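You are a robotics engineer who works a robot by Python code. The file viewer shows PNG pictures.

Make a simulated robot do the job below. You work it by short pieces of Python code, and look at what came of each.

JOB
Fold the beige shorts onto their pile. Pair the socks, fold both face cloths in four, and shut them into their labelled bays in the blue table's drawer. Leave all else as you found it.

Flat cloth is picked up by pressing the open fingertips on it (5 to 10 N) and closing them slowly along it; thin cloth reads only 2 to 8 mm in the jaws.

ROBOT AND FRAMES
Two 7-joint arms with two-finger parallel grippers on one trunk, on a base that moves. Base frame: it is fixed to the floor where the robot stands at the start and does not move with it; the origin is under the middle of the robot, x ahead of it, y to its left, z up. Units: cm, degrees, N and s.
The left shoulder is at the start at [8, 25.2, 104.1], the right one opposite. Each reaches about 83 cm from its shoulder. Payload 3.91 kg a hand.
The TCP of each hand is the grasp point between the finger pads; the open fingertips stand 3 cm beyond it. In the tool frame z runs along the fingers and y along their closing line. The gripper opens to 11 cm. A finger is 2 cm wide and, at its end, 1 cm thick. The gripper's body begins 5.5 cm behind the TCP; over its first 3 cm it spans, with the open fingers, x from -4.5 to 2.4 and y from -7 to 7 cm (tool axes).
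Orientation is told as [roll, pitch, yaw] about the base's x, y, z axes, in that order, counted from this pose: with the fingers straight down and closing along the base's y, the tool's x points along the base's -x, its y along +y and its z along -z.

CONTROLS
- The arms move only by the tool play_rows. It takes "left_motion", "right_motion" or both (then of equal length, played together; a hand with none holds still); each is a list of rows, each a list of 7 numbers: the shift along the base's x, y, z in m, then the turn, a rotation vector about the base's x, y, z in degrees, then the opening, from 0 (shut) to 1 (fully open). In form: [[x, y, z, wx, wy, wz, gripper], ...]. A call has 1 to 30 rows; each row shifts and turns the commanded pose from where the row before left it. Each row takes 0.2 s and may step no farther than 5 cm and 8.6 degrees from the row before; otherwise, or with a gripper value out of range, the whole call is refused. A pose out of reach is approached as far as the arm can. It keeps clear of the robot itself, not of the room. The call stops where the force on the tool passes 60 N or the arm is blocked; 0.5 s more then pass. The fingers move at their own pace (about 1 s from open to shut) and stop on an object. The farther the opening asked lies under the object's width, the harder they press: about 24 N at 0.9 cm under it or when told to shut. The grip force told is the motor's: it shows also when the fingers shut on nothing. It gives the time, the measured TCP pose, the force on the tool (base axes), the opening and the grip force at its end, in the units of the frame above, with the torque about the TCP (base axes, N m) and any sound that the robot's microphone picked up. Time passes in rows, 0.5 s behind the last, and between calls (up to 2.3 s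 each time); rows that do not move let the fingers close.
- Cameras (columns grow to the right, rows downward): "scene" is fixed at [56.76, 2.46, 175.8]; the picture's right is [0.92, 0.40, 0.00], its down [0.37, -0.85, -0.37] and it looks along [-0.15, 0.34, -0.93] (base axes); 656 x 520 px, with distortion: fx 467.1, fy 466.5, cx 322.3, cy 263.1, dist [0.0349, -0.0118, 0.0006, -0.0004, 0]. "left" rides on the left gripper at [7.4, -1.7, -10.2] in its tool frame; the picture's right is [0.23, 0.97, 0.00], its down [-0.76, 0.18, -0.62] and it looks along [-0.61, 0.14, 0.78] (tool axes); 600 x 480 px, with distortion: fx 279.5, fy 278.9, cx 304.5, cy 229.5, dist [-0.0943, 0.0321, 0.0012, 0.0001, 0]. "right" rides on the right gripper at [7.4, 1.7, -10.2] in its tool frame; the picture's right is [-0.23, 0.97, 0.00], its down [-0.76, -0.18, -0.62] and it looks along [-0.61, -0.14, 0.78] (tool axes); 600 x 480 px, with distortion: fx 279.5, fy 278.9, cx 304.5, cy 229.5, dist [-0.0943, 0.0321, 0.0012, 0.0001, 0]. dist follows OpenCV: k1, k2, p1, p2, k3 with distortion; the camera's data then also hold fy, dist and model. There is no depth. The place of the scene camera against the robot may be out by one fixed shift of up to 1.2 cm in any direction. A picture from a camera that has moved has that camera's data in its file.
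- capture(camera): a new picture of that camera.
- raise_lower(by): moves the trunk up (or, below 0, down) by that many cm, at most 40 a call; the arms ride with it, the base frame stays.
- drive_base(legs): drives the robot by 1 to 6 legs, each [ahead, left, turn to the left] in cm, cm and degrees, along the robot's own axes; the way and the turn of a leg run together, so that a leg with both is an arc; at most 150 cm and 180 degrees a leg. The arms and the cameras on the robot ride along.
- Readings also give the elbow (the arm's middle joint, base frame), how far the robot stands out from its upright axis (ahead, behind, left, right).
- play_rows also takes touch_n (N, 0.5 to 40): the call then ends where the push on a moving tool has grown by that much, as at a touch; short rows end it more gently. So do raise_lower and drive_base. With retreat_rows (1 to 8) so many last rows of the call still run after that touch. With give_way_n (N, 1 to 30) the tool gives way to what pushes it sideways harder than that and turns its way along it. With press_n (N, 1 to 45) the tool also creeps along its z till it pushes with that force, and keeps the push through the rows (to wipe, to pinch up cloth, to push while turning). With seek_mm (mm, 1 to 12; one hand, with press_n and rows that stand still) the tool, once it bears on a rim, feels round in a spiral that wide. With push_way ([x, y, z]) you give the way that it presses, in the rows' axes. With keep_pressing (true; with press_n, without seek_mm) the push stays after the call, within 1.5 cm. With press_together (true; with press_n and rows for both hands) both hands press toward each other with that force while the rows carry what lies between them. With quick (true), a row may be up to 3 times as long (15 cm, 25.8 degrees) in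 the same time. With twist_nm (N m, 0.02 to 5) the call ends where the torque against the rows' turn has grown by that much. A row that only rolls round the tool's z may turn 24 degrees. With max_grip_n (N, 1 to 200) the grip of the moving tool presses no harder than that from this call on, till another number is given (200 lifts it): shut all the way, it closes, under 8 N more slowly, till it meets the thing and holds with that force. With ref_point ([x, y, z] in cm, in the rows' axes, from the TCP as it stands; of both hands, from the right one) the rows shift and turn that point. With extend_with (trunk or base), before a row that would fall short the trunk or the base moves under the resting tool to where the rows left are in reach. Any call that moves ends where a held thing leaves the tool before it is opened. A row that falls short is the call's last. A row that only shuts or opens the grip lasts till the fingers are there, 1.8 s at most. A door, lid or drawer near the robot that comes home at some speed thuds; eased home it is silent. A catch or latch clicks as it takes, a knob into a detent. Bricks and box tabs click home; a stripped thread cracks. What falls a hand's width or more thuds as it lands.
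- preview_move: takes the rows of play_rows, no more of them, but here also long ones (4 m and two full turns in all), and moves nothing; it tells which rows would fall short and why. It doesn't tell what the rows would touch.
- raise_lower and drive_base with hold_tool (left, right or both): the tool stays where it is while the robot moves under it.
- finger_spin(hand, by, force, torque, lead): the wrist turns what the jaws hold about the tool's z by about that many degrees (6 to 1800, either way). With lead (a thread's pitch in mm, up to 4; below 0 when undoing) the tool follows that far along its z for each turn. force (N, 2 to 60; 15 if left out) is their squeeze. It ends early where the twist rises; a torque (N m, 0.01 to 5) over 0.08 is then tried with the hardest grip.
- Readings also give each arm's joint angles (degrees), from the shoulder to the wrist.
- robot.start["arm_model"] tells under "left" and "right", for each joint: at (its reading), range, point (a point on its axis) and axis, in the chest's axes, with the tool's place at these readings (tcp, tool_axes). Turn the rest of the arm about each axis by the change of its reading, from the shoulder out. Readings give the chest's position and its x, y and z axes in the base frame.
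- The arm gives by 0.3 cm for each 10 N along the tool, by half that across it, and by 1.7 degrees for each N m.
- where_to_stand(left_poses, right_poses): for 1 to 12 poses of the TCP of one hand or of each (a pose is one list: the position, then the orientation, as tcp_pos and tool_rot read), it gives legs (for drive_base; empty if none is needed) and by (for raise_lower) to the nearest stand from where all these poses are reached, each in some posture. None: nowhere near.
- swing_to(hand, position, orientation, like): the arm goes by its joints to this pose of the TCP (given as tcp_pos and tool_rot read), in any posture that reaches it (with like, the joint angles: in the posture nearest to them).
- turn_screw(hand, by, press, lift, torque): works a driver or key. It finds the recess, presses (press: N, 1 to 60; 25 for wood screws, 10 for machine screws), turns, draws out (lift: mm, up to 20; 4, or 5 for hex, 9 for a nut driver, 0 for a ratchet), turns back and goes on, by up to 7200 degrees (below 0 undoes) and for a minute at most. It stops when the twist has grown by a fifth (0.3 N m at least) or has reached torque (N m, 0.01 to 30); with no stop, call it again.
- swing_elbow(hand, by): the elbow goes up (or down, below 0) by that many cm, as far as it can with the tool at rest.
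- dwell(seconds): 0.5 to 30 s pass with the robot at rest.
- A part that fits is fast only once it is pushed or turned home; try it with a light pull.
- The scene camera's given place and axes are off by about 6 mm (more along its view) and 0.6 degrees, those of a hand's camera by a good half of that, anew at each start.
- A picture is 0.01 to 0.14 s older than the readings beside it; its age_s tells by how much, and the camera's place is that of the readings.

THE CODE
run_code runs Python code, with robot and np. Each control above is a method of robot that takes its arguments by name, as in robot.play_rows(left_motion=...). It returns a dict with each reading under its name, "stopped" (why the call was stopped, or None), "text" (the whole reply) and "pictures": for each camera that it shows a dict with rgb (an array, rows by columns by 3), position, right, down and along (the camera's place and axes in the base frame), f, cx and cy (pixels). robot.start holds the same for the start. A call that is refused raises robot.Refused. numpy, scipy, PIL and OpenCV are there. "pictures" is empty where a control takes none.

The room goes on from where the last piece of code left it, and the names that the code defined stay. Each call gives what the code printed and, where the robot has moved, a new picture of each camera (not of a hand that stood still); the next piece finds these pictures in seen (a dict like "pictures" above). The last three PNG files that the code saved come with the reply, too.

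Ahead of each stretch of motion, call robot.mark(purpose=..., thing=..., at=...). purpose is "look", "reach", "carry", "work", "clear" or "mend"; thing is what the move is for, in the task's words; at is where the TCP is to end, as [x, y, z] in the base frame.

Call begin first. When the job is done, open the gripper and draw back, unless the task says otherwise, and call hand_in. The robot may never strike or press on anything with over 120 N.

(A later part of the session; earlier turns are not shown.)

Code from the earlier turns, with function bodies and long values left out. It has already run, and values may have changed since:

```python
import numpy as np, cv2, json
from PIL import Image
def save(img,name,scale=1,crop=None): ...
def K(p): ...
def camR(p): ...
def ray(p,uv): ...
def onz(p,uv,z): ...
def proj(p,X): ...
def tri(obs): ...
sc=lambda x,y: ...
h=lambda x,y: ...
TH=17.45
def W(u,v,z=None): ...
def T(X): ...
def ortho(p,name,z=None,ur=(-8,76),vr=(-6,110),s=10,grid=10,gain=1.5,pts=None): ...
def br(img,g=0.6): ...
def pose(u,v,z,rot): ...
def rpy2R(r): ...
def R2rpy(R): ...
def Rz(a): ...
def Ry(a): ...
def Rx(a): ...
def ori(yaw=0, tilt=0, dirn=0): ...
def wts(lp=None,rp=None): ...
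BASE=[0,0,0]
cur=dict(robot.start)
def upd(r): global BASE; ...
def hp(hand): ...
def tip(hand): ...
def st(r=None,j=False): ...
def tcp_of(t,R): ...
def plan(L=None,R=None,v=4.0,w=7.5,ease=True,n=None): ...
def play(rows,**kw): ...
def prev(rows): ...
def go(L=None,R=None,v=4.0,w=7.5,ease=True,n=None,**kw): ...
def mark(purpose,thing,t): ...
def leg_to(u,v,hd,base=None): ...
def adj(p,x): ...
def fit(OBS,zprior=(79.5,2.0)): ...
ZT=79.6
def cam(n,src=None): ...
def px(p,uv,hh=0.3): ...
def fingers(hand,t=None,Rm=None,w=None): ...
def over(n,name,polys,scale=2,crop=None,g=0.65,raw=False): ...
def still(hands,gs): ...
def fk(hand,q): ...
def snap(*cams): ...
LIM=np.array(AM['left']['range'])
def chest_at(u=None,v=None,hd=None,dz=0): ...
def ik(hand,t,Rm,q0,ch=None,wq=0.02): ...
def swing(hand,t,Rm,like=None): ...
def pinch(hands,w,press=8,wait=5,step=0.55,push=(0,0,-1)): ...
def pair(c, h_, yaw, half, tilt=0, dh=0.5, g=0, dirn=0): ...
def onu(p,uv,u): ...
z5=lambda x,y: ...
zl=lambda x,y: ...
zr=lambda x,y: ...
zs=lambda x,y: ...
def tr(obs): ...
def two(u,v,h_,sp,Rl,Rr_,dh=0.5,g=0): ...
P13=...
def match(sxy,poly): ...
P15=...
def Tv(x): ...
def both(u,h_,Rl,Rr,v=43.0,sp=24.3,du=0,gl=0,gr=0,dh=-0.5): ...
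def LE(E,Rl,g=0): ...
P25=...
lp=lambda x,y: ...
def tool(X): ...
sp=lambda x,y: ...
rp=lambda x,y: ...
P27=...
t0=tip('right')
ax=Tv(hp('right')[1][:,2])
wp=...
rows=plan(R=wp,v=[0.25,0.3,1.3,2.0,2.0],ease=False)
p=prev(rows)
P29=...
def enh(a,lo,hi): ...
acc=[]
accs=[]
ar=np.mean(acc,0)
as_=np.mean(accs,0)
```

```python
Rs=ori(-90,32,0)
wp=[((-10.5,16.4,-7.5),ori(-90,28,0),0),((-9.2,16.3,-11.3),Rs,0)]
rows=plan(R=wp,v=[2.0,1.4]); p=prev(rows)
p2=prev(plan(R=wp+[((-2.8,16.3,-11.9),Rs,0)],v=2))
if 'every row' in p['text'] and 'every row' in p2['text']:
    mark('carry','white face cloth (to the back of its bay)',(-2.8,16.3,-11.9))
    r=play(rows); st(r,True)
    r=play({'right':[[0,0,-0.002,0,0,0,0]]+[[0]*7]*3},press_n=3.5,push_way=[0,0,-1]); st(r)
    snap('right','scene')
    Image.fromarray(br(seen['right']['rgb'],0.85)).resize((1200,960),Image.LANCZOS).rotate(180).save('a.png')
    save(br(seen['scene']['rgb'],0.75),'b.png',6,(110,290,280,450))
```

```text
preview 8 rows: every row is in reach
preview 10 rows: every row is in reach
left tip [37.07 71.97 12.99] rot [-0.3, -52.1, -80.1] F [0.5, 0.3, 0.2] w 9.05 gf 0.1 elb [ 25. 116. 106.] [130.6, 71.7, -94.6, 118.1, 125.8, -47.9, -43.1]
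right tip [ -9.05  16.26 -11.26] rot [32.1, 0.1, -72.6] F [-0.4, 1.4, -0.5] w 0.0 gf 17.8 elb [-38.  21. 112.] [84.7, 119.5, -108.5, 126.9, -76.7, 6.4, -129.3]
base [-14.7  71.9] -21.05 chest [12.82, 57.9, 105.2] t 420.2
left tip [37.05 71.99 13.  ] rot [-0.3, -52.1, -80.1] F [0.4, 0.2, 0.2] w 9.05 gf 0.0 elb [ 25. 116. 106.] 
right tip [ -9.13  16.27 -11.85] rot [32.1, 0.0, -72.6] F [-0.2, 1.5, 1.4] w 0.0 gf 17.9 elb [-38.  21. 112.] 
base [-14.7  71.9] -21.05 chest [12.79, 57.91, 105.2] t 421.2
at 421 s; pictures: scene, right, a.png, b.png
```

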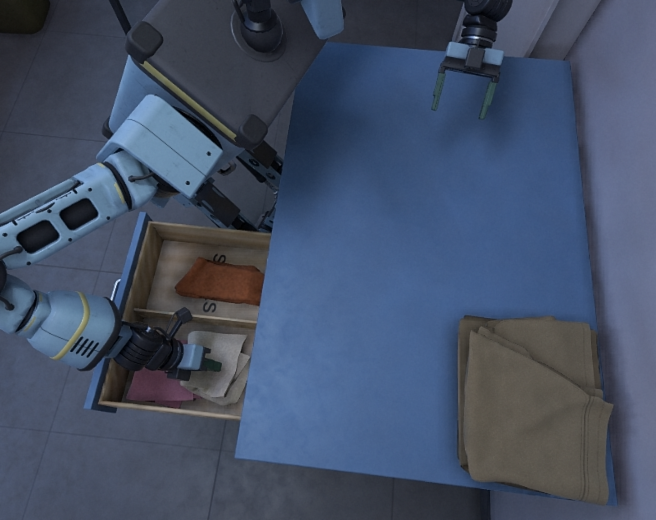

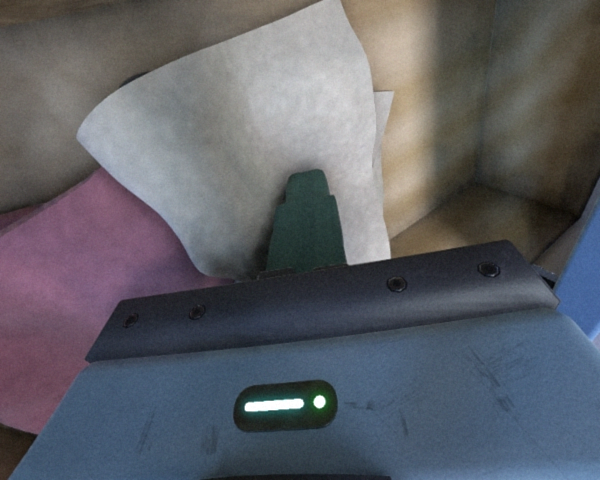

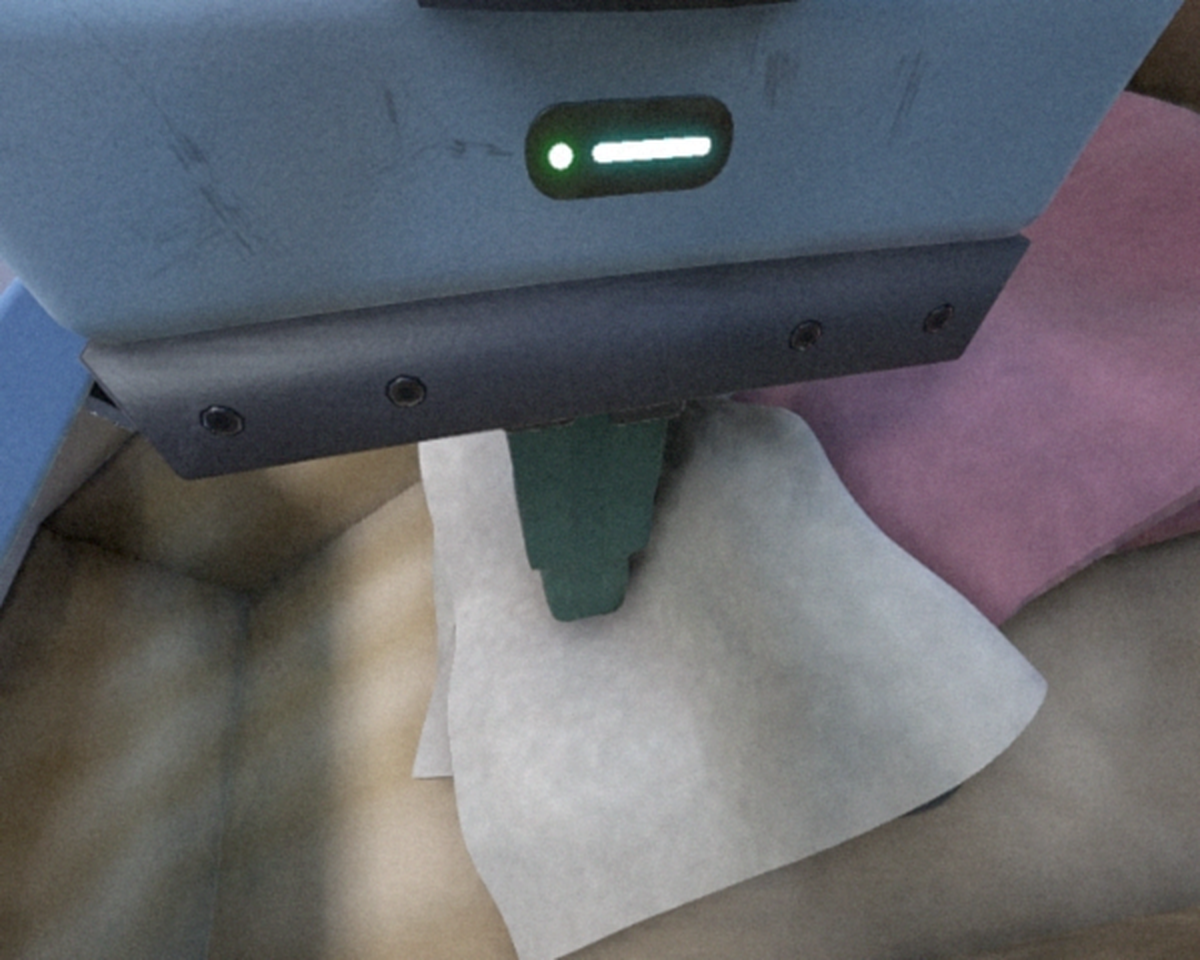

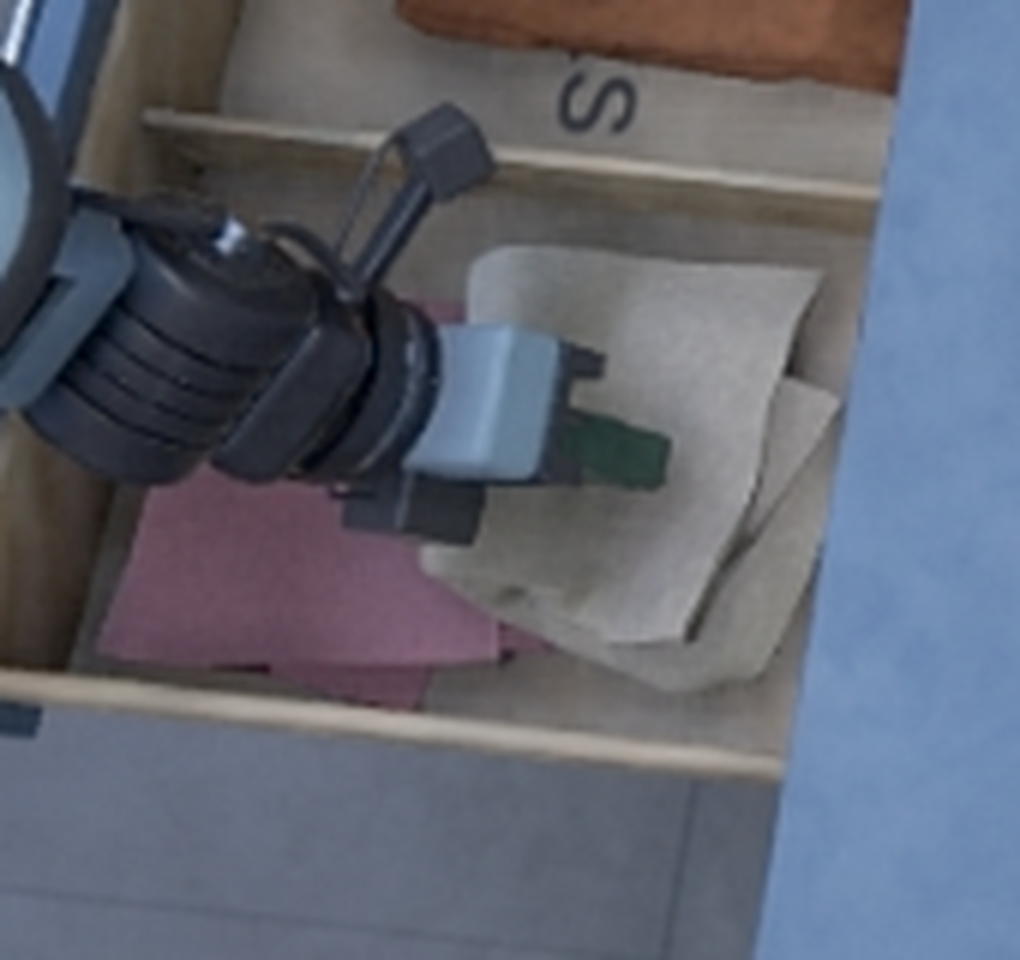

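```python
d=Rz(TH)@np.array([1,0.06,0])
rows={'right':[[0]*7]+[[*(d*s/100),0,0,0,0] for s in (0.3,0.55,0.75,0.8,0.8,0.8,0.8,0.7,0.5,0.3)]}
r=play(rows,press_n=3.0,push_way=[0,0,-1]); st(r,True)
snap('right','scene')
Image.fromarray(br(seen['right']['rgb'],0.85)).resize((1200,960),Image.LANCZOS).rotate(180).save('a.png')
save(br(seen['scene']['rgb'],0.75),'b.png',6,(110,290,280,450))
```

```text
left tip [37.05 72.   13.01] rot [-0.3, -52.1, -80.1] F [0.4, 0.3, 0.3] w 9.05 gf 0.0 elb [ 25. 116. 106.] [130.6, 71.7, -94.6, 118.1, 125.8, -47.9, -43.1]
right tip [ -2.84  16.74 -11.99] rot [32.2, 0.1, -72.4] F [-1.0, 1.3, 2.9] w 0.0 gf 17.7 elb [-27.  15. 114.] [36.1, 112.5, -67.3, 127.2, -53.1, -10.2, -138.3]
base [-14.7  71.9] -21.05 chest [12.78, 57.92, 105.2] t 424.1
at 424 s; pictures: scene, right, a.png, b.png
```

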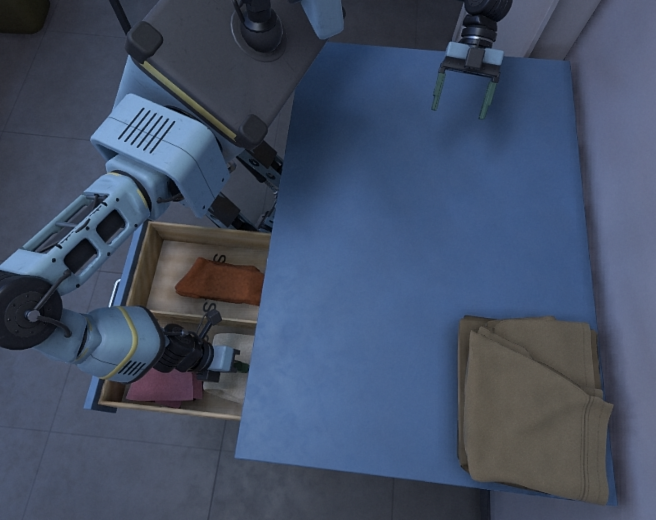

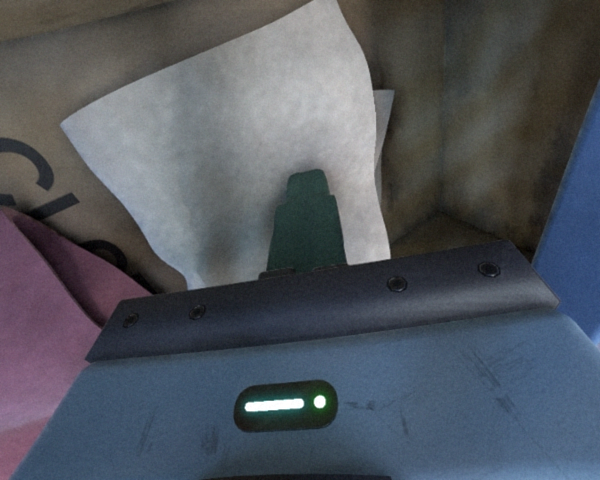

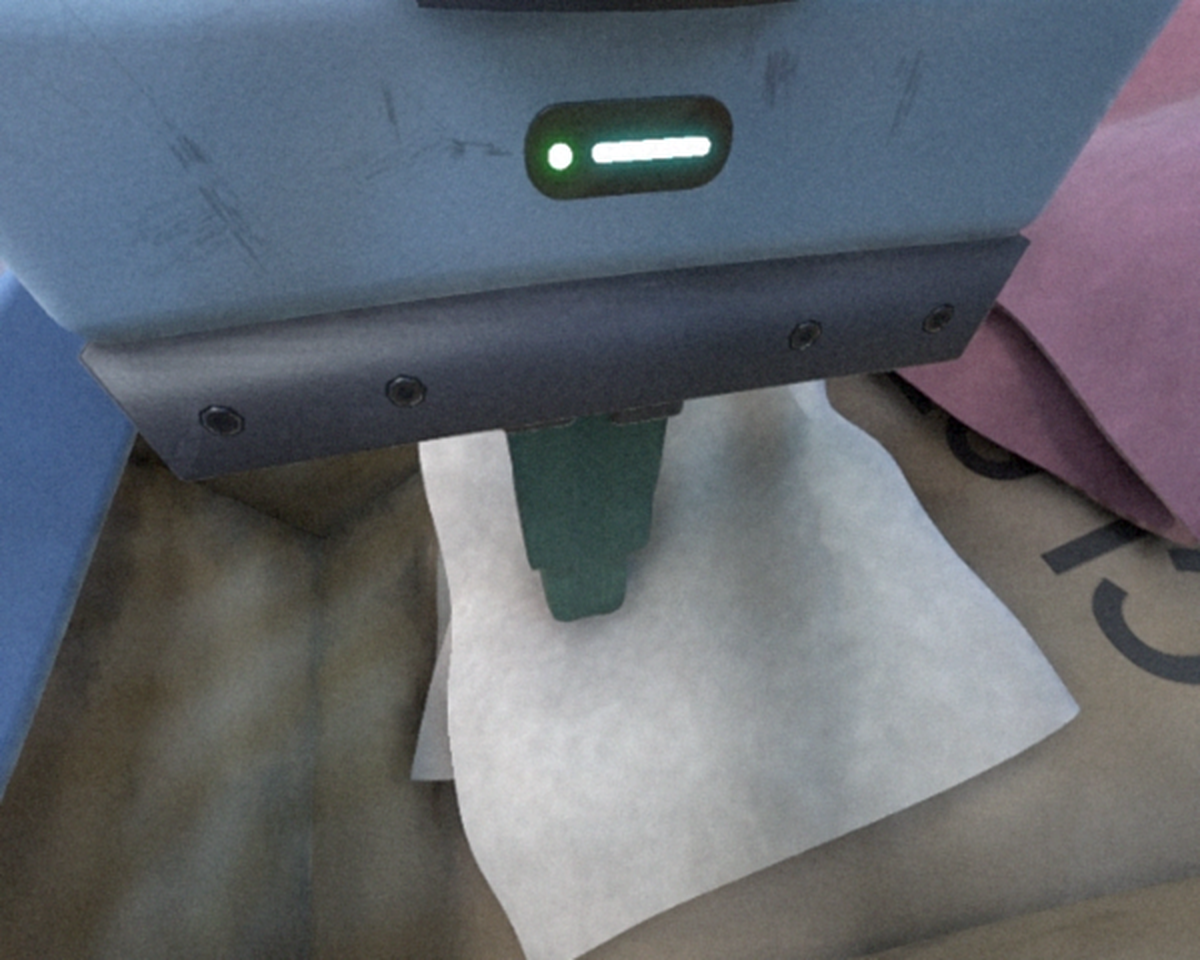

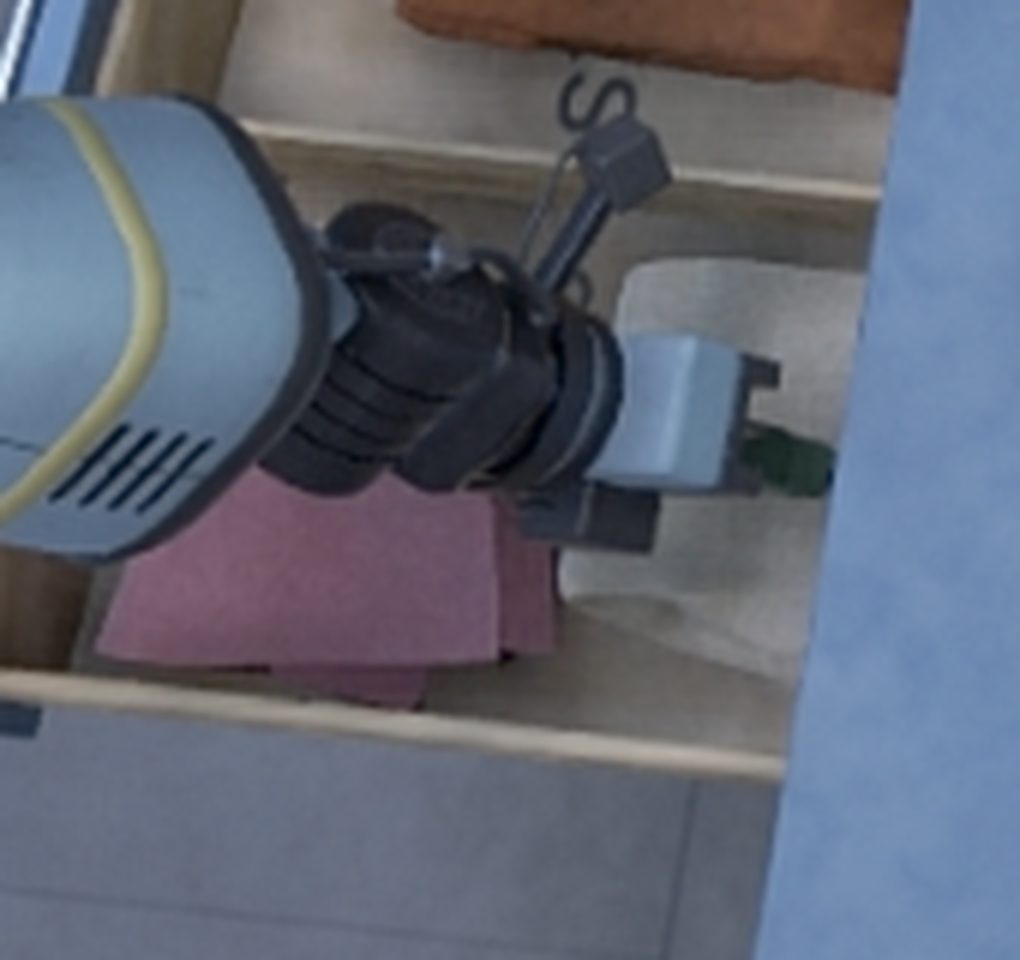

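```python
t0=tip('right')
wp=[(tuple(t0+[-1.2,0,2.4]),None,0),((-10,17.5,-4.5),ori(-90,26,0),0),((-16,19,0),ori(-90,18,0),0)]
rows=plan(R=wp,v=[1.5,2.5,2.5]); p=prev(rows)
if 'every row' in p['text']:
    mark('clear','white face cloth',wp[-1][0])
    r=play(rows); st(r,True)
    snap('right','scene'); P30=dict(seen)
    Image.fromarray(br(seen['right']['rgb'],0.8)).resize((1500,1200),Image.LANCZOS).save('a.png')
    save(br(seen['scene']['rgb'],0.75),'b.png',7,(110,290,280,450))
    ortho(cam('right'),'c.png',z=ZT-12.6,ur=(-31,8),vr=(3,30),s=30,grid=5,gain=1.5)
```

```text
preview 10 rows: every row is in reach
left tip [37.04 71.98 13.03] rot [-0.3, -52.1, -80.1] F [0.5, 0.1, 0.3] w 9.05 gf 0.0 elb [ 25. 116. 106.] [130.5, 71.7, -94.6, 118.1, 125.8, -47.9, -43.2]
right tip [-16.06  18.9   -0.06] rot [17.9, -0.3, -72.8] F [0.0, 1.1, -0.6] w 0.0 gf 17.4 elb [-37.  30. 126.] [66.2, 144.6, -87.7, 140.6, -58.3, 19.9, -139.3]
base [-14.7  71.9] -21.05 chest [12.78, 57.89, 105.26] t 426.6
at 427 s; pictures: scene, right, a.png, b.png, c.png
```

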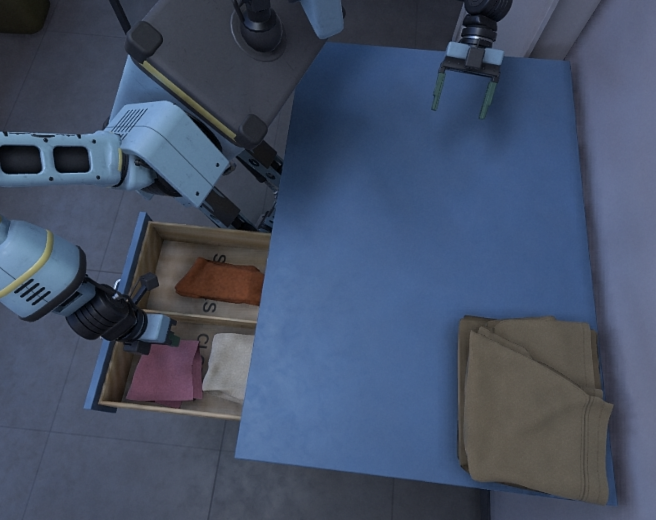

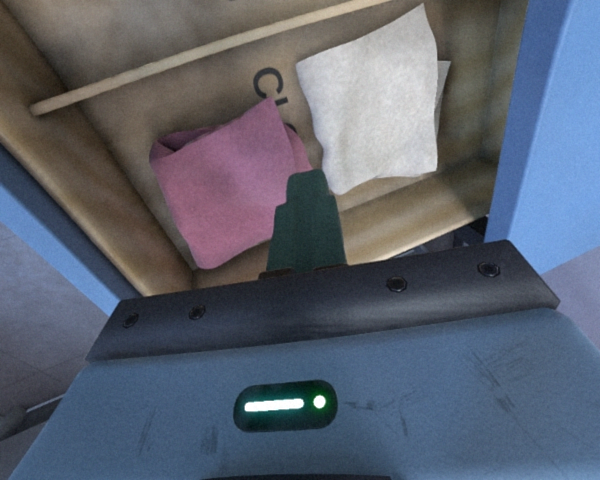

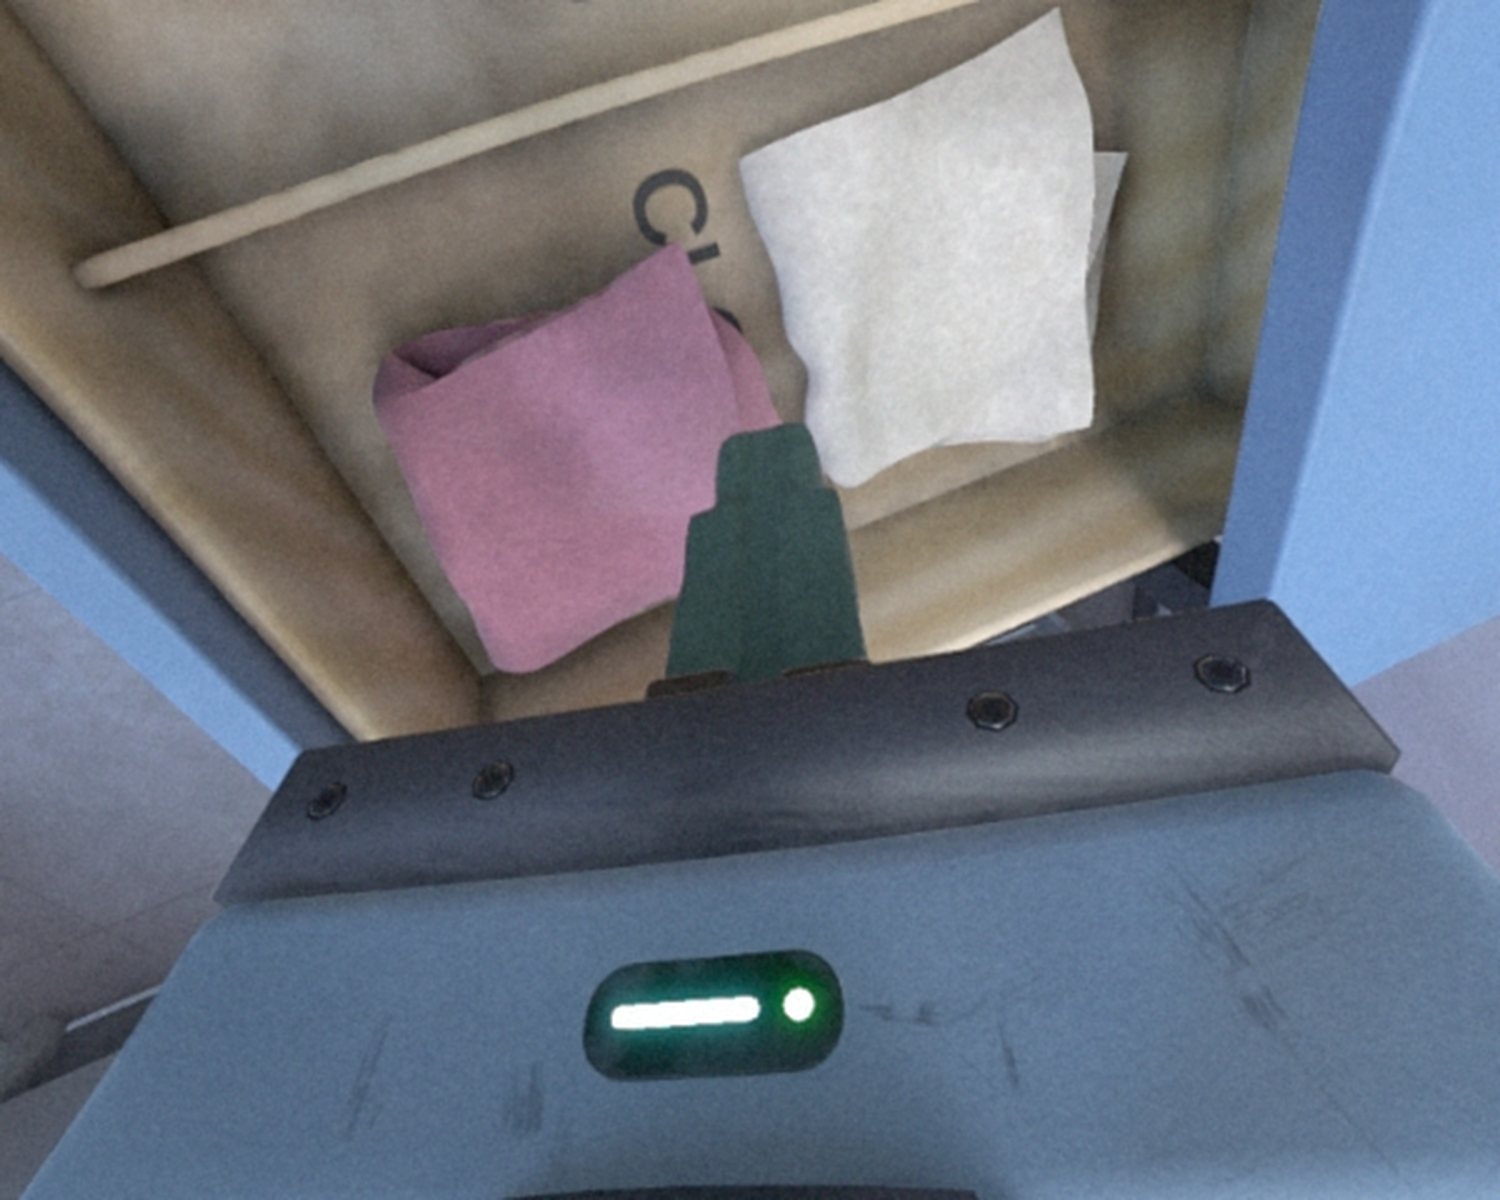

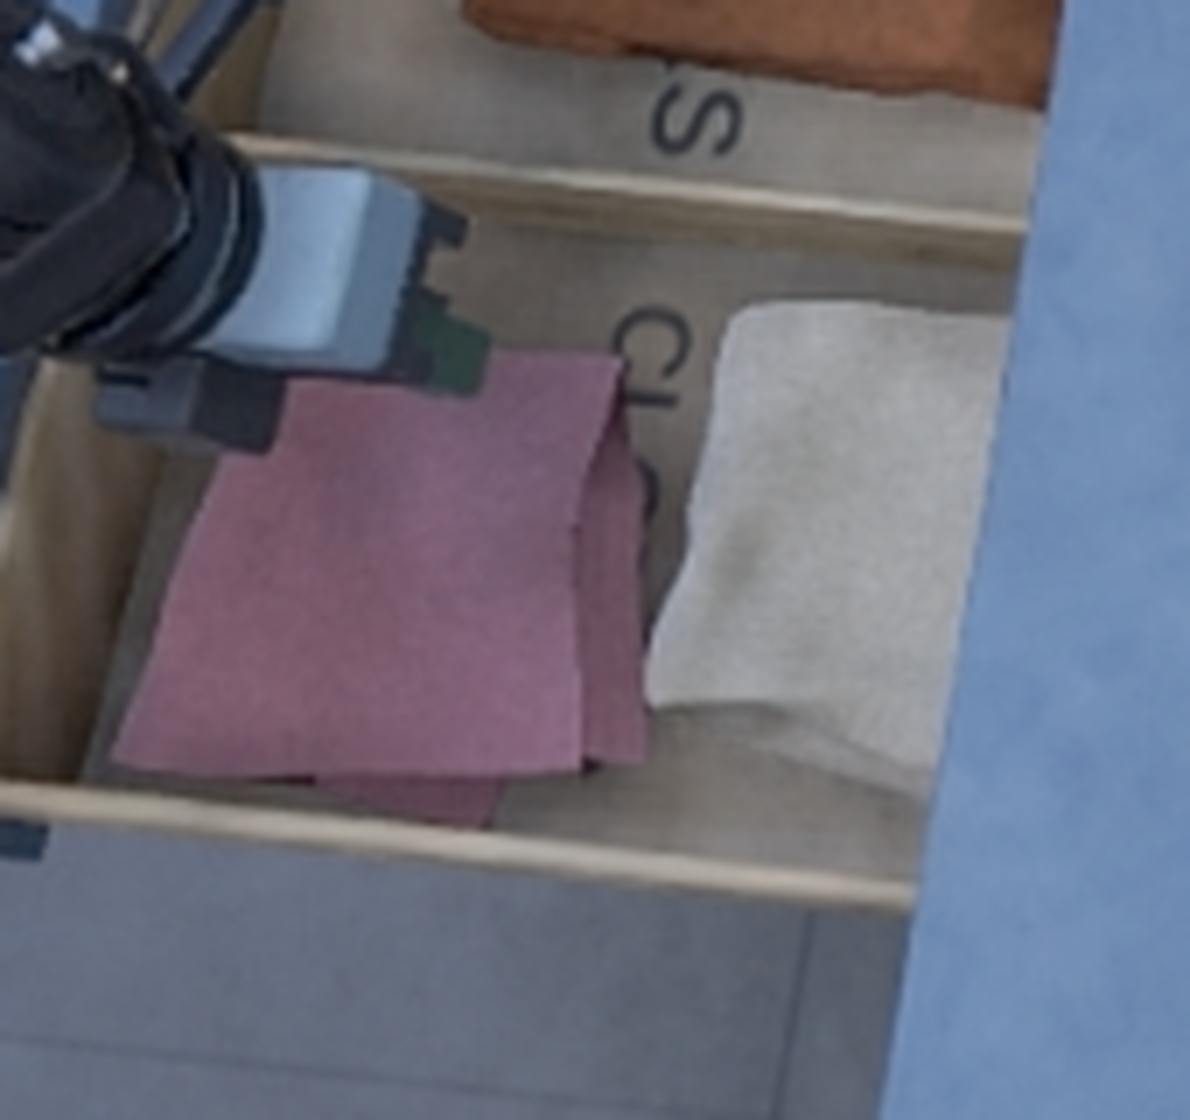

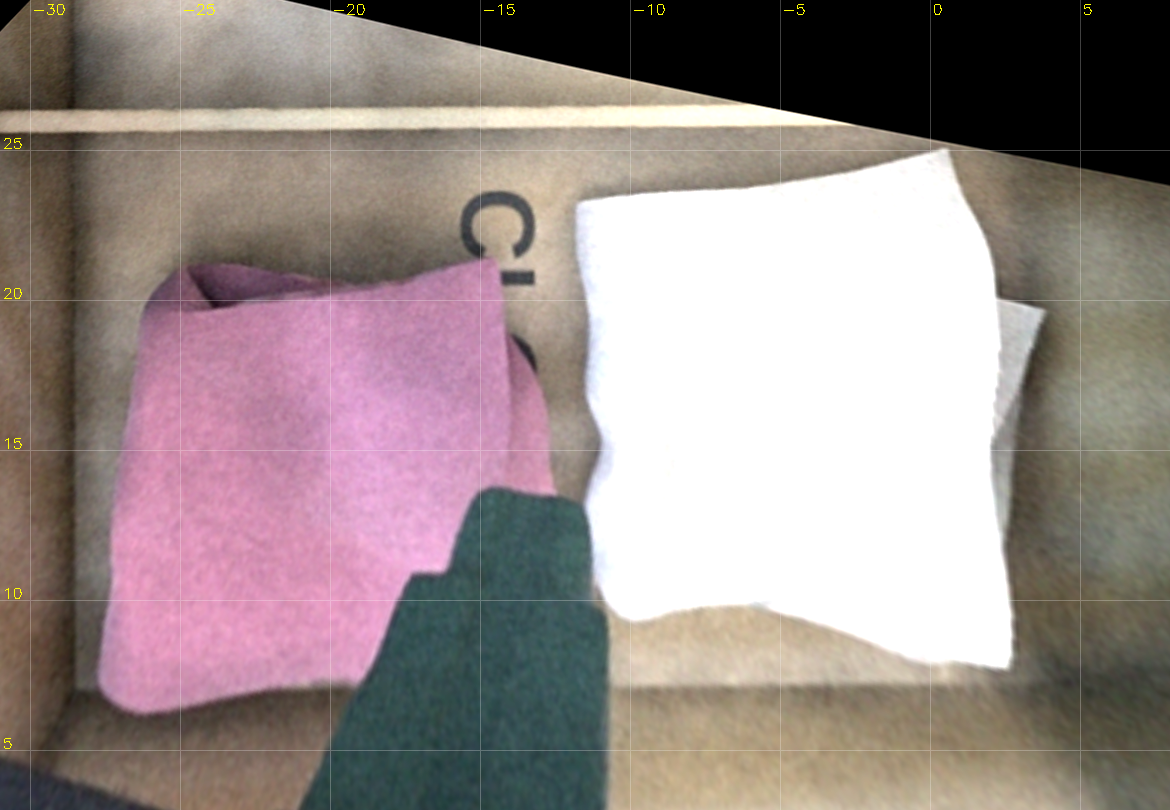

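```python
ps=cam('scene'); pr=cam('right')
sp=lambda x,y:(110+x/7-0.5,290+y/7-0.5); rp=lambda x,y:(x/2.5-0.5,y/2.5-0.5)
for nm,a,b in [('pink fold open end',(135,755),(515,665)),('pink tube end',(620,355),(678,243)),('white fold open',(745,305),(745,160)),('white kink',(655,703),(845,485)),('pink edge mid',(578,520),(735,385)),('letter',(665,405),(718,255))]:
    print(nm,tr([(ps,sp(*a)),(pr,rp(*b))]))
r24=cam('right',P29)
rp2=lambda x,y:(600-x/2-0.5,480-y/2-0.5)
print('pink fold open end',tr([(r24,rp2(850,432)),(pr,rp(515,670))]))
print('pink kink',tr([(r24,rp2(940,692)),(pr,rp(440,378))]), tr([(r24,rp2(975,672)),(pr,rp(395,352))]))
```

```text
pink fold open end (array([-26.4,   8.3, -10.8]), [0.08, 0.08])
pink tube end (array([-14.6,  21.9, -11. ]), [0.33, 0.33])
white fold open (array([-11.3,  23.9, -12.2]), [0.71, 0.71])
white kink (array([-10.9,  11.3, -10.2]), [0.22, 0.22])
pink edge mid (array([-14.3,  16.7, -10.3]), [0.01, 0.01])
letter (array([-13.1,  20.8, -12.5]), [0.26, 0.26])
pink fold open end (array([-26.8,   7.3, -11.7]), [0.03, 0.03])
pink kink (array([-23.4,  20.3, -10.7]), [0.05, 0.05]) (array([-24.1,  21. ,  -9.5]), [0.71, 0.71])
at 427 s; pictures: none, as the robot has not moved
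```

```python
q0=cur['right_joint angles']
for vv,yaw,tl_,dd in [(26,-90,65,0),(22,-90,60,0),(18,-90,60,0),(26,-100,60,-10),(24,-110,60,-20),(26,-120,60,-25)]:
    q=q0; print('---',vv,yaw,tl_,dd)
    for t_,Rm in [((-28,vv,2),ori(yaw,30,dd)),((-37,vv,0),ori(yaw,48,dd)),((-34,vv,-6.3),ori(yaw,tl_,dd)),((-22,vv,-6.3),ori(yaw,tl_,dd)),((-10,vv,-6.3),ori(yaw,tl_,dd)),((2,vv,-6.3),ori(yaw,tl_,dd))]:
        s=ik('right',t_,Rm,q); q=s[0]; print(t_,s)
```

```text
--- 26 -90 65 0
(-28, 26, 2) (array([  67.,  147., -111.,  140.,  -43.,   16., -172.]), 6.6, 15.6, array([-38.,  32., 126.]), array([-31.,  23.,  97.]))
(-37, 26, 0) (array([  93.,  147., -118.,  111.,  -41.,   59., -172.]), 8.5, 36.0, array([-46.,  35., 116.]), array([-42.,  14.,  94.]))
(-34, 26, -6.3) (array([ 111.,  147., -126.,  106.,  -42.,   61., -172.]), 8.2, 40.7, array([-48.,  36., 108.]), array([-42.,  15.,  87.]))
(-22, 26, -6.3) (array([ 108.,  147., -129.,  130.,  -49.,   28., -172.]), 5.8, 26.3, array([-48.,  36., 110.]), array([-32.,  22.,  87.]))
(-10, 26, -6.3) (array([ 121.,  147., -136.,  137.,  -55.,   18., -172.]), 2.3, 10.5, array([-49.,  36., 103.]), array([-26.,  25.,  85.]))
(2, 26, -6.3) (array([ 133.,  132., -147.,  138.,  -63.,    1., -162.]), 0.3, 0.9, array([-45.,  28.,  98.]), array([-18.,  26.,  83.]))
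--- 22 -90 60 0
(-28, 22, 2) (array([  77.,  147., -106.,  127.,  -39.,   38., -172.]), 5.4, 14.6, array([-42.,  33., 123.]), array([-33.,  16.,  98.]))
(-37, 22, 0) (array([ 110.,  147., -112.,   94.,  -42.,   81., -172.]), 7.8, 30.8, array([-48.,  36., 109.]), array([-46.,   9.,  95.]))
(-34, 22, -6.3) (array([ 117.,  147., -121.,   98.,  -43.,   70., -172.]), 7.1, 33.9, array([-49.,  36., 105.]), array([-44.,  11.,  88.]))
(-22, 22, -6.3) (array([ 112.,  147., -124.,  122.,  -46.,   39., -172.]), 4.6, 20.8, array([-48.,  36., 108.]), array([-33.,  18.,  88.]))
(-10, 22, -6.3) (array([ 124.,  147., -131.,  131.,  -52.,   26., -172.]), 1.2, 5.7, array([-49.,  36., 102.]), array([-27.,  21.,  86.]))
(2, 22, -6.3) (array([ 126.,  125., -138.,  134.,  -56.,    1., -161.]), 0.0, 0.0, array([-43.,  25., 101.]), array([-17.,  22.,  84.]))
--- 18 -90 60 0
(-28, 18, 2) (array([  86.,  147., -103.,  119.,  -39.,   47., -172.]), 4.1, 11.6, array([-44.,  34., 120.]), array([-35.,  13.,  99.]))
(-37, 18, 0) (array([ 146.,  147.,  -92.,   73.,  -64.,  115., -172.]), 7.8, 20.0, array([-47.,  35.,  94.]), array([-52.,   4.,  95.]))
(-34, 18, -6.3) (array([ 157.,  147., -100.,   66.,  -64.,  115., -172.]), 8.1, 24.8, array([-44.,  34.,  89.]), array([-51.,   4.,  86.]))
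(-22, 18, -6.3) (array([ 121.,  147., -121.,  113.,  -45.,   50., -172.]), 3.9, 17.9, array([-49.,  36., 104.]), array([-35.,  13.,  88.]))
(-10, 18, -6.3) (array([ 130.,  147., -128.,  124.,  -50.,   34., -172.]), 0.8, 3.8, array([-48.,  36.,  99.]), array([-28.,  17.,  85.]))
(2, 18, -6.3) (array([ 132.,  127., -136.,  127.,  -55.,   10., -161.]), 0.0, 0.0, array([-43.,  26.,  99.]), array([-17.,  18.,  84.]))
--- 26 -100 60 -10
(-28, 26, 2) (array([  63.,  147., -114.,  144.,  -38.,    4., -172.]), 6.7, 15.0, array([-37.,  31., 126.]), array([-31.,  26.,  97.]))
(-37, 26, 0) (array([  83.,  147., -121.,  119.,  -36.,   39., -172.]), 8.6, 35.9, array([-44.,  34., 120.]), array([-41.,  18.,  94.]))
(-34, 26, -6.3) (array([  92.,  147., -134.,  129.,  -49.,   12., -172.]), 7.6, 37.6, array([-46.,  35., 116.]), array([-38.,  26.,  88.]))
(-22, 26, -6.3) (array([  99.,  147., -136.,  140.,  -53.,    2., -172.]), 5.1, 22.3, array([-47.,  36., 113.]), array([-31.,  29.,  88.]))
(-10, 26, -6.3) (array([ 115.,  147., -141.,  143.,  -55.,    2., -172.]), 1.4, 6.2, array([-49.,  37., 106.]), array([-26.,  29.,  86.]))
(2, 26, -6.3) (array([ 109.,  112., -139.,  144.,  -56.,  -32., -158.]), 0.0, 0.1, array([-38.,  20., 105.]), array([-17.,  29.,  84.]))
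--- 24 -110 60 -20
(-28, 24, 2) (array([  64.,  147., -113.,  142.,  -27.,    4., -172.]), 6.5, 14.0, array([-37.,  31., 126.]), array([-32.,  25.,  97.]))
(-37, 24, 0) (array([  82.,  147., -122.,  117.,  -28.,   36., -172.]), 8.2, 34.2, array([-43.,  34., 120.]), array([-42.,  18.,  94.]))
(-34, 24, -6.3) (array([  92.,  147., -135.,  130.,  -43.,    3., -172.]), 7.3, 35.9, array([-46.,  35., 116.]), array([-38.,  26.,  88.]))
(-22, 24, -6.3) (array([  97.,  147., -147.,  127., -140.,  -38.,  -86.]), 0.4, 1.1, array([-47.,  36., 114.]), array([-40.,  30.,  85.]))
(-10, 24, -6.3) (array([ 104.,  135., -146.,  141.,  -95.,  -27., -127.]), 0.0, 0.2, array([-46.,  30., 109.]), array([-28.,  30.,  84.]))
(2, 24, -6.3) (array([ 102.,  106., -136.,  144.,  -53.,  -47., -153.]), 0.5, 1.2, array([-35.,  17., 105.]), array([-16.,  30.,  84.]))
--- 26 -120 60 -25
(-28, 26, 2) (array([  63.,  147., -115.,  144.,  -20.,    1., -172.]), 6.8, 14.9, array([-37.,  31., 126.]), array([-32.,  26.,  97.]))
(-37, 26, 0) (array([  78.,  147., -125.,  120.,  -21.,   30., -172.]), 8.2, 35.1, array([-42.,  34., 122.]), array([-42.,  21.,  94.]))
(-34, 26, -6.3) (array([  87.,  147., -147.,  114., -150.,  -51.,  -66.]), 3.8, 11.1, array([-45.,  35., 118.]), array([-49.,  28.,  88.]))
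(-22, 26, -6.3) (array([  92.,  147., -147.,  132., -132.,  -36.,  -86.]), 1.7, 5.0, array([-46.,  36., 116.]), array([-39.,  32.,  86.]))
(-10, 26, -6.3) (array([  75.,  109., -140.,  144.,  -82.,  -66., -130.]), 0.2, 0.5, array([-35.,  18., 110.]), array([-27.,  34.,  84.]))
(2, 26, -6.3) (array([  86.,   95., -129.,  144.,  -57.,  -65., -143.]), 1.6, 4.0, array([-30.,  15., 103.]), array([-16.,  33.,  82.]))
at 427 s; pictures: none, as the robot has not moved
```

```python
for stand in [(-30,74,-68),(-28,74,-62),(-32,73,-72)]:
    ch=chest_at(*stand); print('=====',stand,leg_to(*stand))
    q=q0
    for f in (0.25,0.5,0.75,1):
        sm=np.array([-14.7,71.9,-21])*(1-f)+np.array(stand)*f
        s=ik('right',tuple(tip('right')),hp('right')[1],q,chest_at(*sm)); q=s[0]
    print('held',s)
    yaw,tl_,dd,vv=-95,58,-6,26
    for t_,Rm in [((-28,23,3),ori(yaw,30,dd)),((-37,vv,1),ori(yaw,45,dd)),((-34,vv,-6.0),ori(yaw,tl_,dd)),((-22,vv,-6.3),ori(yaw,tl_,dd)),((-10,vv,-6.3),ori(yaw,tl_,dd)),((2,vv,-6.3),ori(yaw,64,dd))]:
        s=ik('right',t_,Rm,q,ch); q=s[0]; print(t_,s)
```

```text
===== (-30, 74, -68) [-12.702672479183402, -9.475541890289534, -46.949999999999996]
held (array([-59., 147.,  87.,  97., -92.,  67., -93.]), 0.4, 1.2, array([-54.,  24., 103.]), array([-24.,  19., 100.]))
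(-28, 23, 3) (array([-55., 119.,  83., 125., -93.,  55., -89.]), 0.0, 0.0, array([-69.,  29., 104.]), array([-39.,  24., 102.]))
(-37, 26, 1) (array([ -55.,   93.,   71.,  134.,  -85.,   35., -115.]), 0.0, 0.0, array([-80.,  41., 103.]), array([-52.,  28.,  96.]))
(-34, 26, -6.0) (array([ -62.,  101.,   57.,  125.,  -50.,    7., -160.]), 0.1, 0.4, array([-77.,  37., 102.]), array([-52.,  28.,  85.]))
(-22, 26, -6.3) (array([ -52.,  129.,   46.,  122.,  -35.,  -13., -160.]), 0.0, 0.0, array([-65.,  27., 104.]), array([-41.,  28.,  85.]))
(-10, 26, -6.3) (array([ -58.,  147.,   56.,  111.,  -13.,  -17., -172.]), 0.3, 1.1, array([-55.,  24., 102.]), array([-29.,  28.,  85.]))
(2, 26, -6.3) (array([ -66.,  147.,   68.,  106.,  -18.,  -11., -172.]), 8.9, 4.7, array([-54.,  25.,  98.]), array([-26.,  26.,  85.]))
===== (-28, 74, -62) [-11.562676413947843, -7.383929747753906, -40.949999999999996]
held (array([-31., 144.,  50., 106., -74.,  44., -94.]), 0.0, 0.0, array([-50.,  24., 114.]), array([-23.,  19., 100.]))
(-28, 23, 3) (array([-22., 110.,  46., 131., -89.,  44., -91.]), 0.0, 0.0, array([-68.,  30., 110.]), array([-39.,  24., 102.]))
(-37, 26, 1) (array([ -28.,   73.,   48.,  137.,  -84.,   46., -123.]), 0.0, 0.0, array([-78.,  45.,  99.]), array([-52.,  28.,  96.]))
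(-34, 26, -6.0) (array([  -4.,   62.,   13.,  128.,  -82.,   36., -143.]), 0.0, 0.0, array([-76.,  47.,  91.]), array([-53.,  28.,  85.]))
(-22, 26, -6.3) (array([  28.,   42.,  -11.,  127., -113.,   52., -120.]), 0.0, 0.0, array([-66.,  44.,  79.]), array([-41.,  28.,  85.]))
(-10, 26, -6.3) (array([  44.,   24.,  -25.,  118., -131.,   60., -112.]), 0.0, 0.0, array([-54.,  42.,  74.]), array([-29.,  28.,  85.]))
(2, 26, -6.3) (array([  52.,    9.,  -32.,  102., -138.,   52., -114.]), 0.0, 0.0, array([-44.,  42.,  74.]), array([-18.,  28.,  83.]))
===== (-32, 73, -72) [-13.098951839756309, -12.174631340727382, -50.949999999999996]
held (array([-62., 147.,  90., 101., -96.,  61., -93.]), 3.5, 9.1, array([-59.,  25., 101.]), array([-29.,  20., 100.]))
(-28, 23, 3) (array([-55., 129.,  84., 121., -94.,  55., -86.]), 0.0, 0.0, array([-69.,  28., 104.]), array([-39.,  24., 102.]))
(-37, 26, 1) (array([ -55.,  103.,   72.,  133.,  -91.,   33., -106.]), 0.0, 0.0, array([-81.,  38., 103.]), array([-52.,  28.,  96.]))
(-34, 26, -6.0) (array([ -60.,  112.,   55.,  125.,  -79.,    3., -129.]), 0.1, 0.4, array([-78.,  35., 102.]), array([-52.,  28.,  85.]))
(-22, 26, -6.3) (array([ -66.,  132.,   65.,  119., -158.,   12.,  -40.]), 0.1, 0.8, array([-68.,  28.,  99.]), array([-40.,  28.,  85.]))
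(-10, 26, -6.3) (array([ -66.,  147.,   68.,  110., -159.,   16.,  -33.]), 3.1, 1.6, array([-60.,  25.,  98.]), array([-32.,  27.,  86.]))
(2, 26, -6.3) (array([ -66.,  147.,   72.,  109., -164.,   11.,  -27.]), 13.9, 3.8, array([-60.,  25.,  98.]), array([-31.,  26.,  88.]))
at 427 s; pictures: none, as the robot has not moved
```

```python
def margin(q): return float(np.min(np.minimum(np.array(q)-LIM[:,0],LIM[:,1]-np.array(q))))
for stand in [(-24,74,-45),(-26,74,-52),(-28,74,-58),(-30,74,-68)]:
    ch=chest_at(*stand); print('=====',stand)
    for yaw,tl_,dd in [(-100,58,-12),(-10,60,-10)]:
      for seed in ([90,40,-70,110,-110,40,-120],):
        q=seed; out=[]
        for t_,Rm in [((2,26,-6.3),ori(yaw,64,dd)),((-10,26,-6.3),ori(yaw,tl_,dd)),((-22,26,-6.3),ori(yaw,tl_,dd)),((-34,26,-6.0),ori(yaw,tl_,dd)),((-37,26,1),ori(yaw,45,dd)),((-28,23,3),ori(yaw,30,dd))]:
            s=ik('right',t_,Rm,q,ch); q=s[0]; print(yaw,t_,s[0].astype(int),s[1:3],s[3],'m',margin(q))
```

```text
===== (-24, 74, -45)
-100 (2, 26, -6.3) [  34   35  -23  125 -152   43  -85] (0.0, 0.1) [-47.  35.  76.] m 12.0
-100 (-10, 26, -6.3) [  11   52   -5  137 -143   38  -84] (0.0, 0.0) [-59.  36.  84.] m 7.0
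-100 (-22, 26, -6.3) [ -29   50   29  138 -109   24 -119] (0.0, 0.1) [-67.  43.  92.] m 6.0
-100 (-34, 26, -6.0) [ -32   25   49  131  -74   51 -161] (0.0, 0.1) [-66.  57.  90.] m 11.0
-100 (-37, 26, 1) [ -42   30   70  140  -75   59 -142] (0.0, 0.0) [-69.  55.  96.] m 4.0
-100 (-28, 23, 3) [-40  61  72 144 -93  65 -99] (0.1, 0.2) [-67.  38.  99.] m 0.0
-10 (2, 26, -6.3) [  44   48  -38  124 -158   36 -155] (0.0, 0.1) [-48.  29.  82.] m 6.0
-10 (-10, 26, -6.3) [  13   65  -14  135 -153   27 -155] (0.0, 0.0) [-59.  31.  89.] m 9.0
-10 (-22, 26, -6.3) [ -50   67   36  137 -151    2 -159] (0.0, 0.1) [-66.  36. 100.] m 7.0
-10 (-34, 26, -6.0) [ -66   54   43  128 -164  -22 -154] (1.4, 6.3) [-69.  43. 105.] m 0.0
-10 (-37, 26, 1) [ -66   44   54  144 -143    7 -172] (5.7, 19.8) [-70.  49. 106.] m 0.0
-10 (-28, 23, 3) [ -66   70   92  144  -97   58 -172] (2.0, 8.1) [-65.  33. 106.] m 0.0
===== (-26, 74, -52)
-100 (2, 26, -6.3) [  48   30  -37  117 -153   44  -84] (0.0, 0.1) [-47.  35.  76.] m 11.0
-100 (-10, 26, -6.3) [  35   51  -28  131 -145   42  -80] (0.0, 0.0) [-59.  34.  82.] m 13.0
-100 (-22, 26, -6.3) [  -7   68    5  136 -134   20  -87] (0.0, 0.0) [-69.  37.  93.] m 8.0
-100 (-34, 26, -6.0) [ -24   38   38  133  -83   45 -149] (0.0, 0.1) [-71.  54.  89.] m 11.0
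-100 (-37, 26, 1) [ -30   44   60  142  -85   60 -128] (0.0, 0.1) [-73.  52.  93.] m 2.0
-100 (-28, 23, 3) [-28  80  58 141 -97  61 -89] (0.0, 0.1) [-69.  33. 101.] m 3.0
-10 (2, 26, -6.3) [  62   41  -55  116 -157   36 -153] (0.0, 0.1) [-48.  29.  82.] m 7.0
-10 (-10, 26, -6.3) [  48   62  -46  130 -153   30 -152] (0.0, 0.0) [-59.  30.  88.] m 11.0
-10 (-22, 26, -6.3) [ -10   77    2  135 -151   10 -154] (0.0, 0.0) [-68.  34.  97.] m 9.0
-10 (-34, 26, -6.0) [ -66   67   48  131 -164  -13 -148] (0.7, 3.4) [-73.  41. 104.] m 0.0
-10 (-37, 26, 1) [ -66   61   64  144 -130   18 -172] (4.7, 14.2) [-74.  44. 105.] m 0.0
-10 (-28, 23, 3) [ -61   83   88  142 -100   57 -172] (0.6, 3.2) [-68.  32. 104.] m 0.0
===== (-28, 74, -58)
-100 (2, 26, -6.3) [  58   24  -46  108 -152   43  -84] (0.0, 0.1) [-47.  35.  77.] m 12.0
-100 (-10, 26, -6.3) [  50   43  -41  124 -144   45  -82] (0.0, 0.0) [-58.  34.  80.] m 20.0
-100 (-22, 26, -6.3) [  34   70  -34  133 -140   24  -77] (0.0, 0.0) [-70.  35.  91.] m 11.0
-100 (-34, 26, -6.0) [  42  100  -60  132 -108  -11 -105] (0.0, 0.2) [-73.  35. 107.] m 12.0
-100 (-37, 26, 1) [  30  126  -44  142 -110  -12  -85] (0.0, 0.0) [-67.  36. 122.] m 2.0
-100 (-28, 23, 3) [  9 136  -2 136 -88  10 -77] (0.0, 0.0) [-58.  31. 125.] m 8.0
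-10 (2, 26, -6.3) [  73   33  -66  107 -156   34 -152] (0.0, 0.1) [-48.  29.  82.] m 8.0
-10 (-10, 26, -6.3) [  68   54  -65  123 -152   32 -151] (0.0, 0.0) [-60.  29.  87.] m 12.0
-10 (-22, 26, -6.3) [  53   76  -57  131 -153   15 -149] (0.0, 0.0) [-70.  33.  95.] m 11.0
-10 (-34, 26, -6.0) [  73   98  -89  130 -141  -10 -163] (0.0, 0.3) [-74.  37. 105.] m 9.0
-10 (-37, 26, 1) [  36  123  -46  141 -140   -8 -145] (0.0, 0.1) [-69.  37. 120.] m 3.0
-10 (-28, 23, 3) [   8  147   -7  136 -131   -3 -121] (0.0, 0.2) [-53.  32. 128.] m 0.0
===== (-30, 74, -68)
-100 (2, 26, -6.3) [  68   12  -56   94 -148   40  -88] (0.0, 0.1) [-47.  37.  78.] m 16.0
-100 (-10, 26, -6.3) [  64   30  -53  113 -141   47  -87] (0.0, 0.0) [-58.  36.  79.] m 23.0
-100 (-22, 26, -6.3) [  57   53  -50  125 -130   36  -91] (0.0, 0.0) [-70.  38.  85.] m 19.0
-100 (-34, 26, -6.0) [  52   79  -53  129 -103   14 -113] (0.0, 0.1) [-79.  41.  96.] m 15.0
-100 (-37, 26, 1) [  61   87  -45  137  -96   36 -103] (0.0, 0.0) [-80.  41. 102.] m 7.0
-100 (-28, 23, 3) [  89   56  -54  127 -105   76  -85] (0.0, 0.0) [-68.  31.  94.] m 17.0
-10 (2, 26, -6.3) [  88   19  -81   94 -152   28 -148] (0.0, 0.0) [-48.  30.  86.] m 12.0
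-10 (-10, 26, -6.3) [  87   39  -83  112 -149   29 -148] (0.0, 0.0) [-59.  29.  88.] m 15.0
-10 (-22, 26, -6.3) [  87   60  -87  124 -146   18 -152] (0.0, 0.0) [-70.  33.  93.] m 18.0
-10 (-34, 26, -6.0) [ 120   79 -128  127 -152   -2 -147] (0.0, 0.2) [-77.  37. 102.] m 12.0
-10 (-37, 26, 1) [ 160   83 -147  140 -112   30 -172] (1.2, 5.3) [-79.  39. 106.] m 0.0
-10 (-28, 23, 3) [ 156   53 -134  126  -90   36 -169] (0.0, 0.2) [-67.  30. 114.] m 3.0
at 427 s; pictures: none, as the robot has not moved
```

```python
print('start',T([0,0,0]))
for q in [(0,60),(0,200),(0,350),(0,500),(25,25)]: print(q,[T(onz(ps,q,z))[:2].round(0) for z in (0,40,80)])
def ride(P,stand):
    b=T([*BASE[:2],0])[:2]; a=np.radians(stand[2]-(BASE[2]-TH)); Rm=np.array([[np.cos(a),-np.sin(a)],[np.sin(a),np.cos(a)]])
    return np.r_[np.array(stand[:2])+Rm@(np.array(P[:2])-b),P[2]].round(0)
for f in (0.25,0.5,0.75,1):
    sm=np.array([-14.7,71.9,-21])*(1-f)+np.array([-30,74,-68])*f
    print(ride(tip('right'),sm),ride(T(cur['right_elbow']),sm),ride(tip('left'),sm),ride(T(cur['left_elbow']),sm))
Image.fromarray(br(P13['left']['rgb'],0.6)).rotate(180).resize((900,720)).save('a.png')
Image.fromarray(br(P15['left']['rgb'],0.6)).rotate(180).resize((900,720)).save('b.png')
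Image.fromarray(br(P25['left']['rgb'],0.6)).rotate(180).resize((900,720)).save('c.png')
```

```text
start [-38.64403338  18.12232556   0.        ]
(0, 60) [array([-153.,  156.]), array([-115.,  121.]), array([-76.,  86.])]
(0, 200) [array([-127.,   84.]), array([-95.,  65.]), array([-62.,  47.])]
(0, 350) [array([-105.,   23.]), array([-77.,  19.]), array([-50.,  14.])]
(0, 500) [array([-87., -25.]), array([-64., -18.]), array([-40., -12.])]
(25, 25) [array([-149.,  178.]), array([-111.,  138.]), array([-73.,  98.])]
[-31.  21.  -0.] [-49.  36. 126.] [32. 62. 13.] [ 29. 108. 106.]
[-45.  25.  -0.] [-59.  43. 126.] [25. 52. 13.] [ 32.  98. 106.]
[-58.  31.  -0.] [-69.  52. 126.] [16. 44. 13.] [ 32.  87. 106.]
[-70.  39.  -0.] [-76.  62. 126.] [ 5. 36. 13.] [ 29.  75. 106.]
at 427 s; pictures: a.png, b.png, c.png
```

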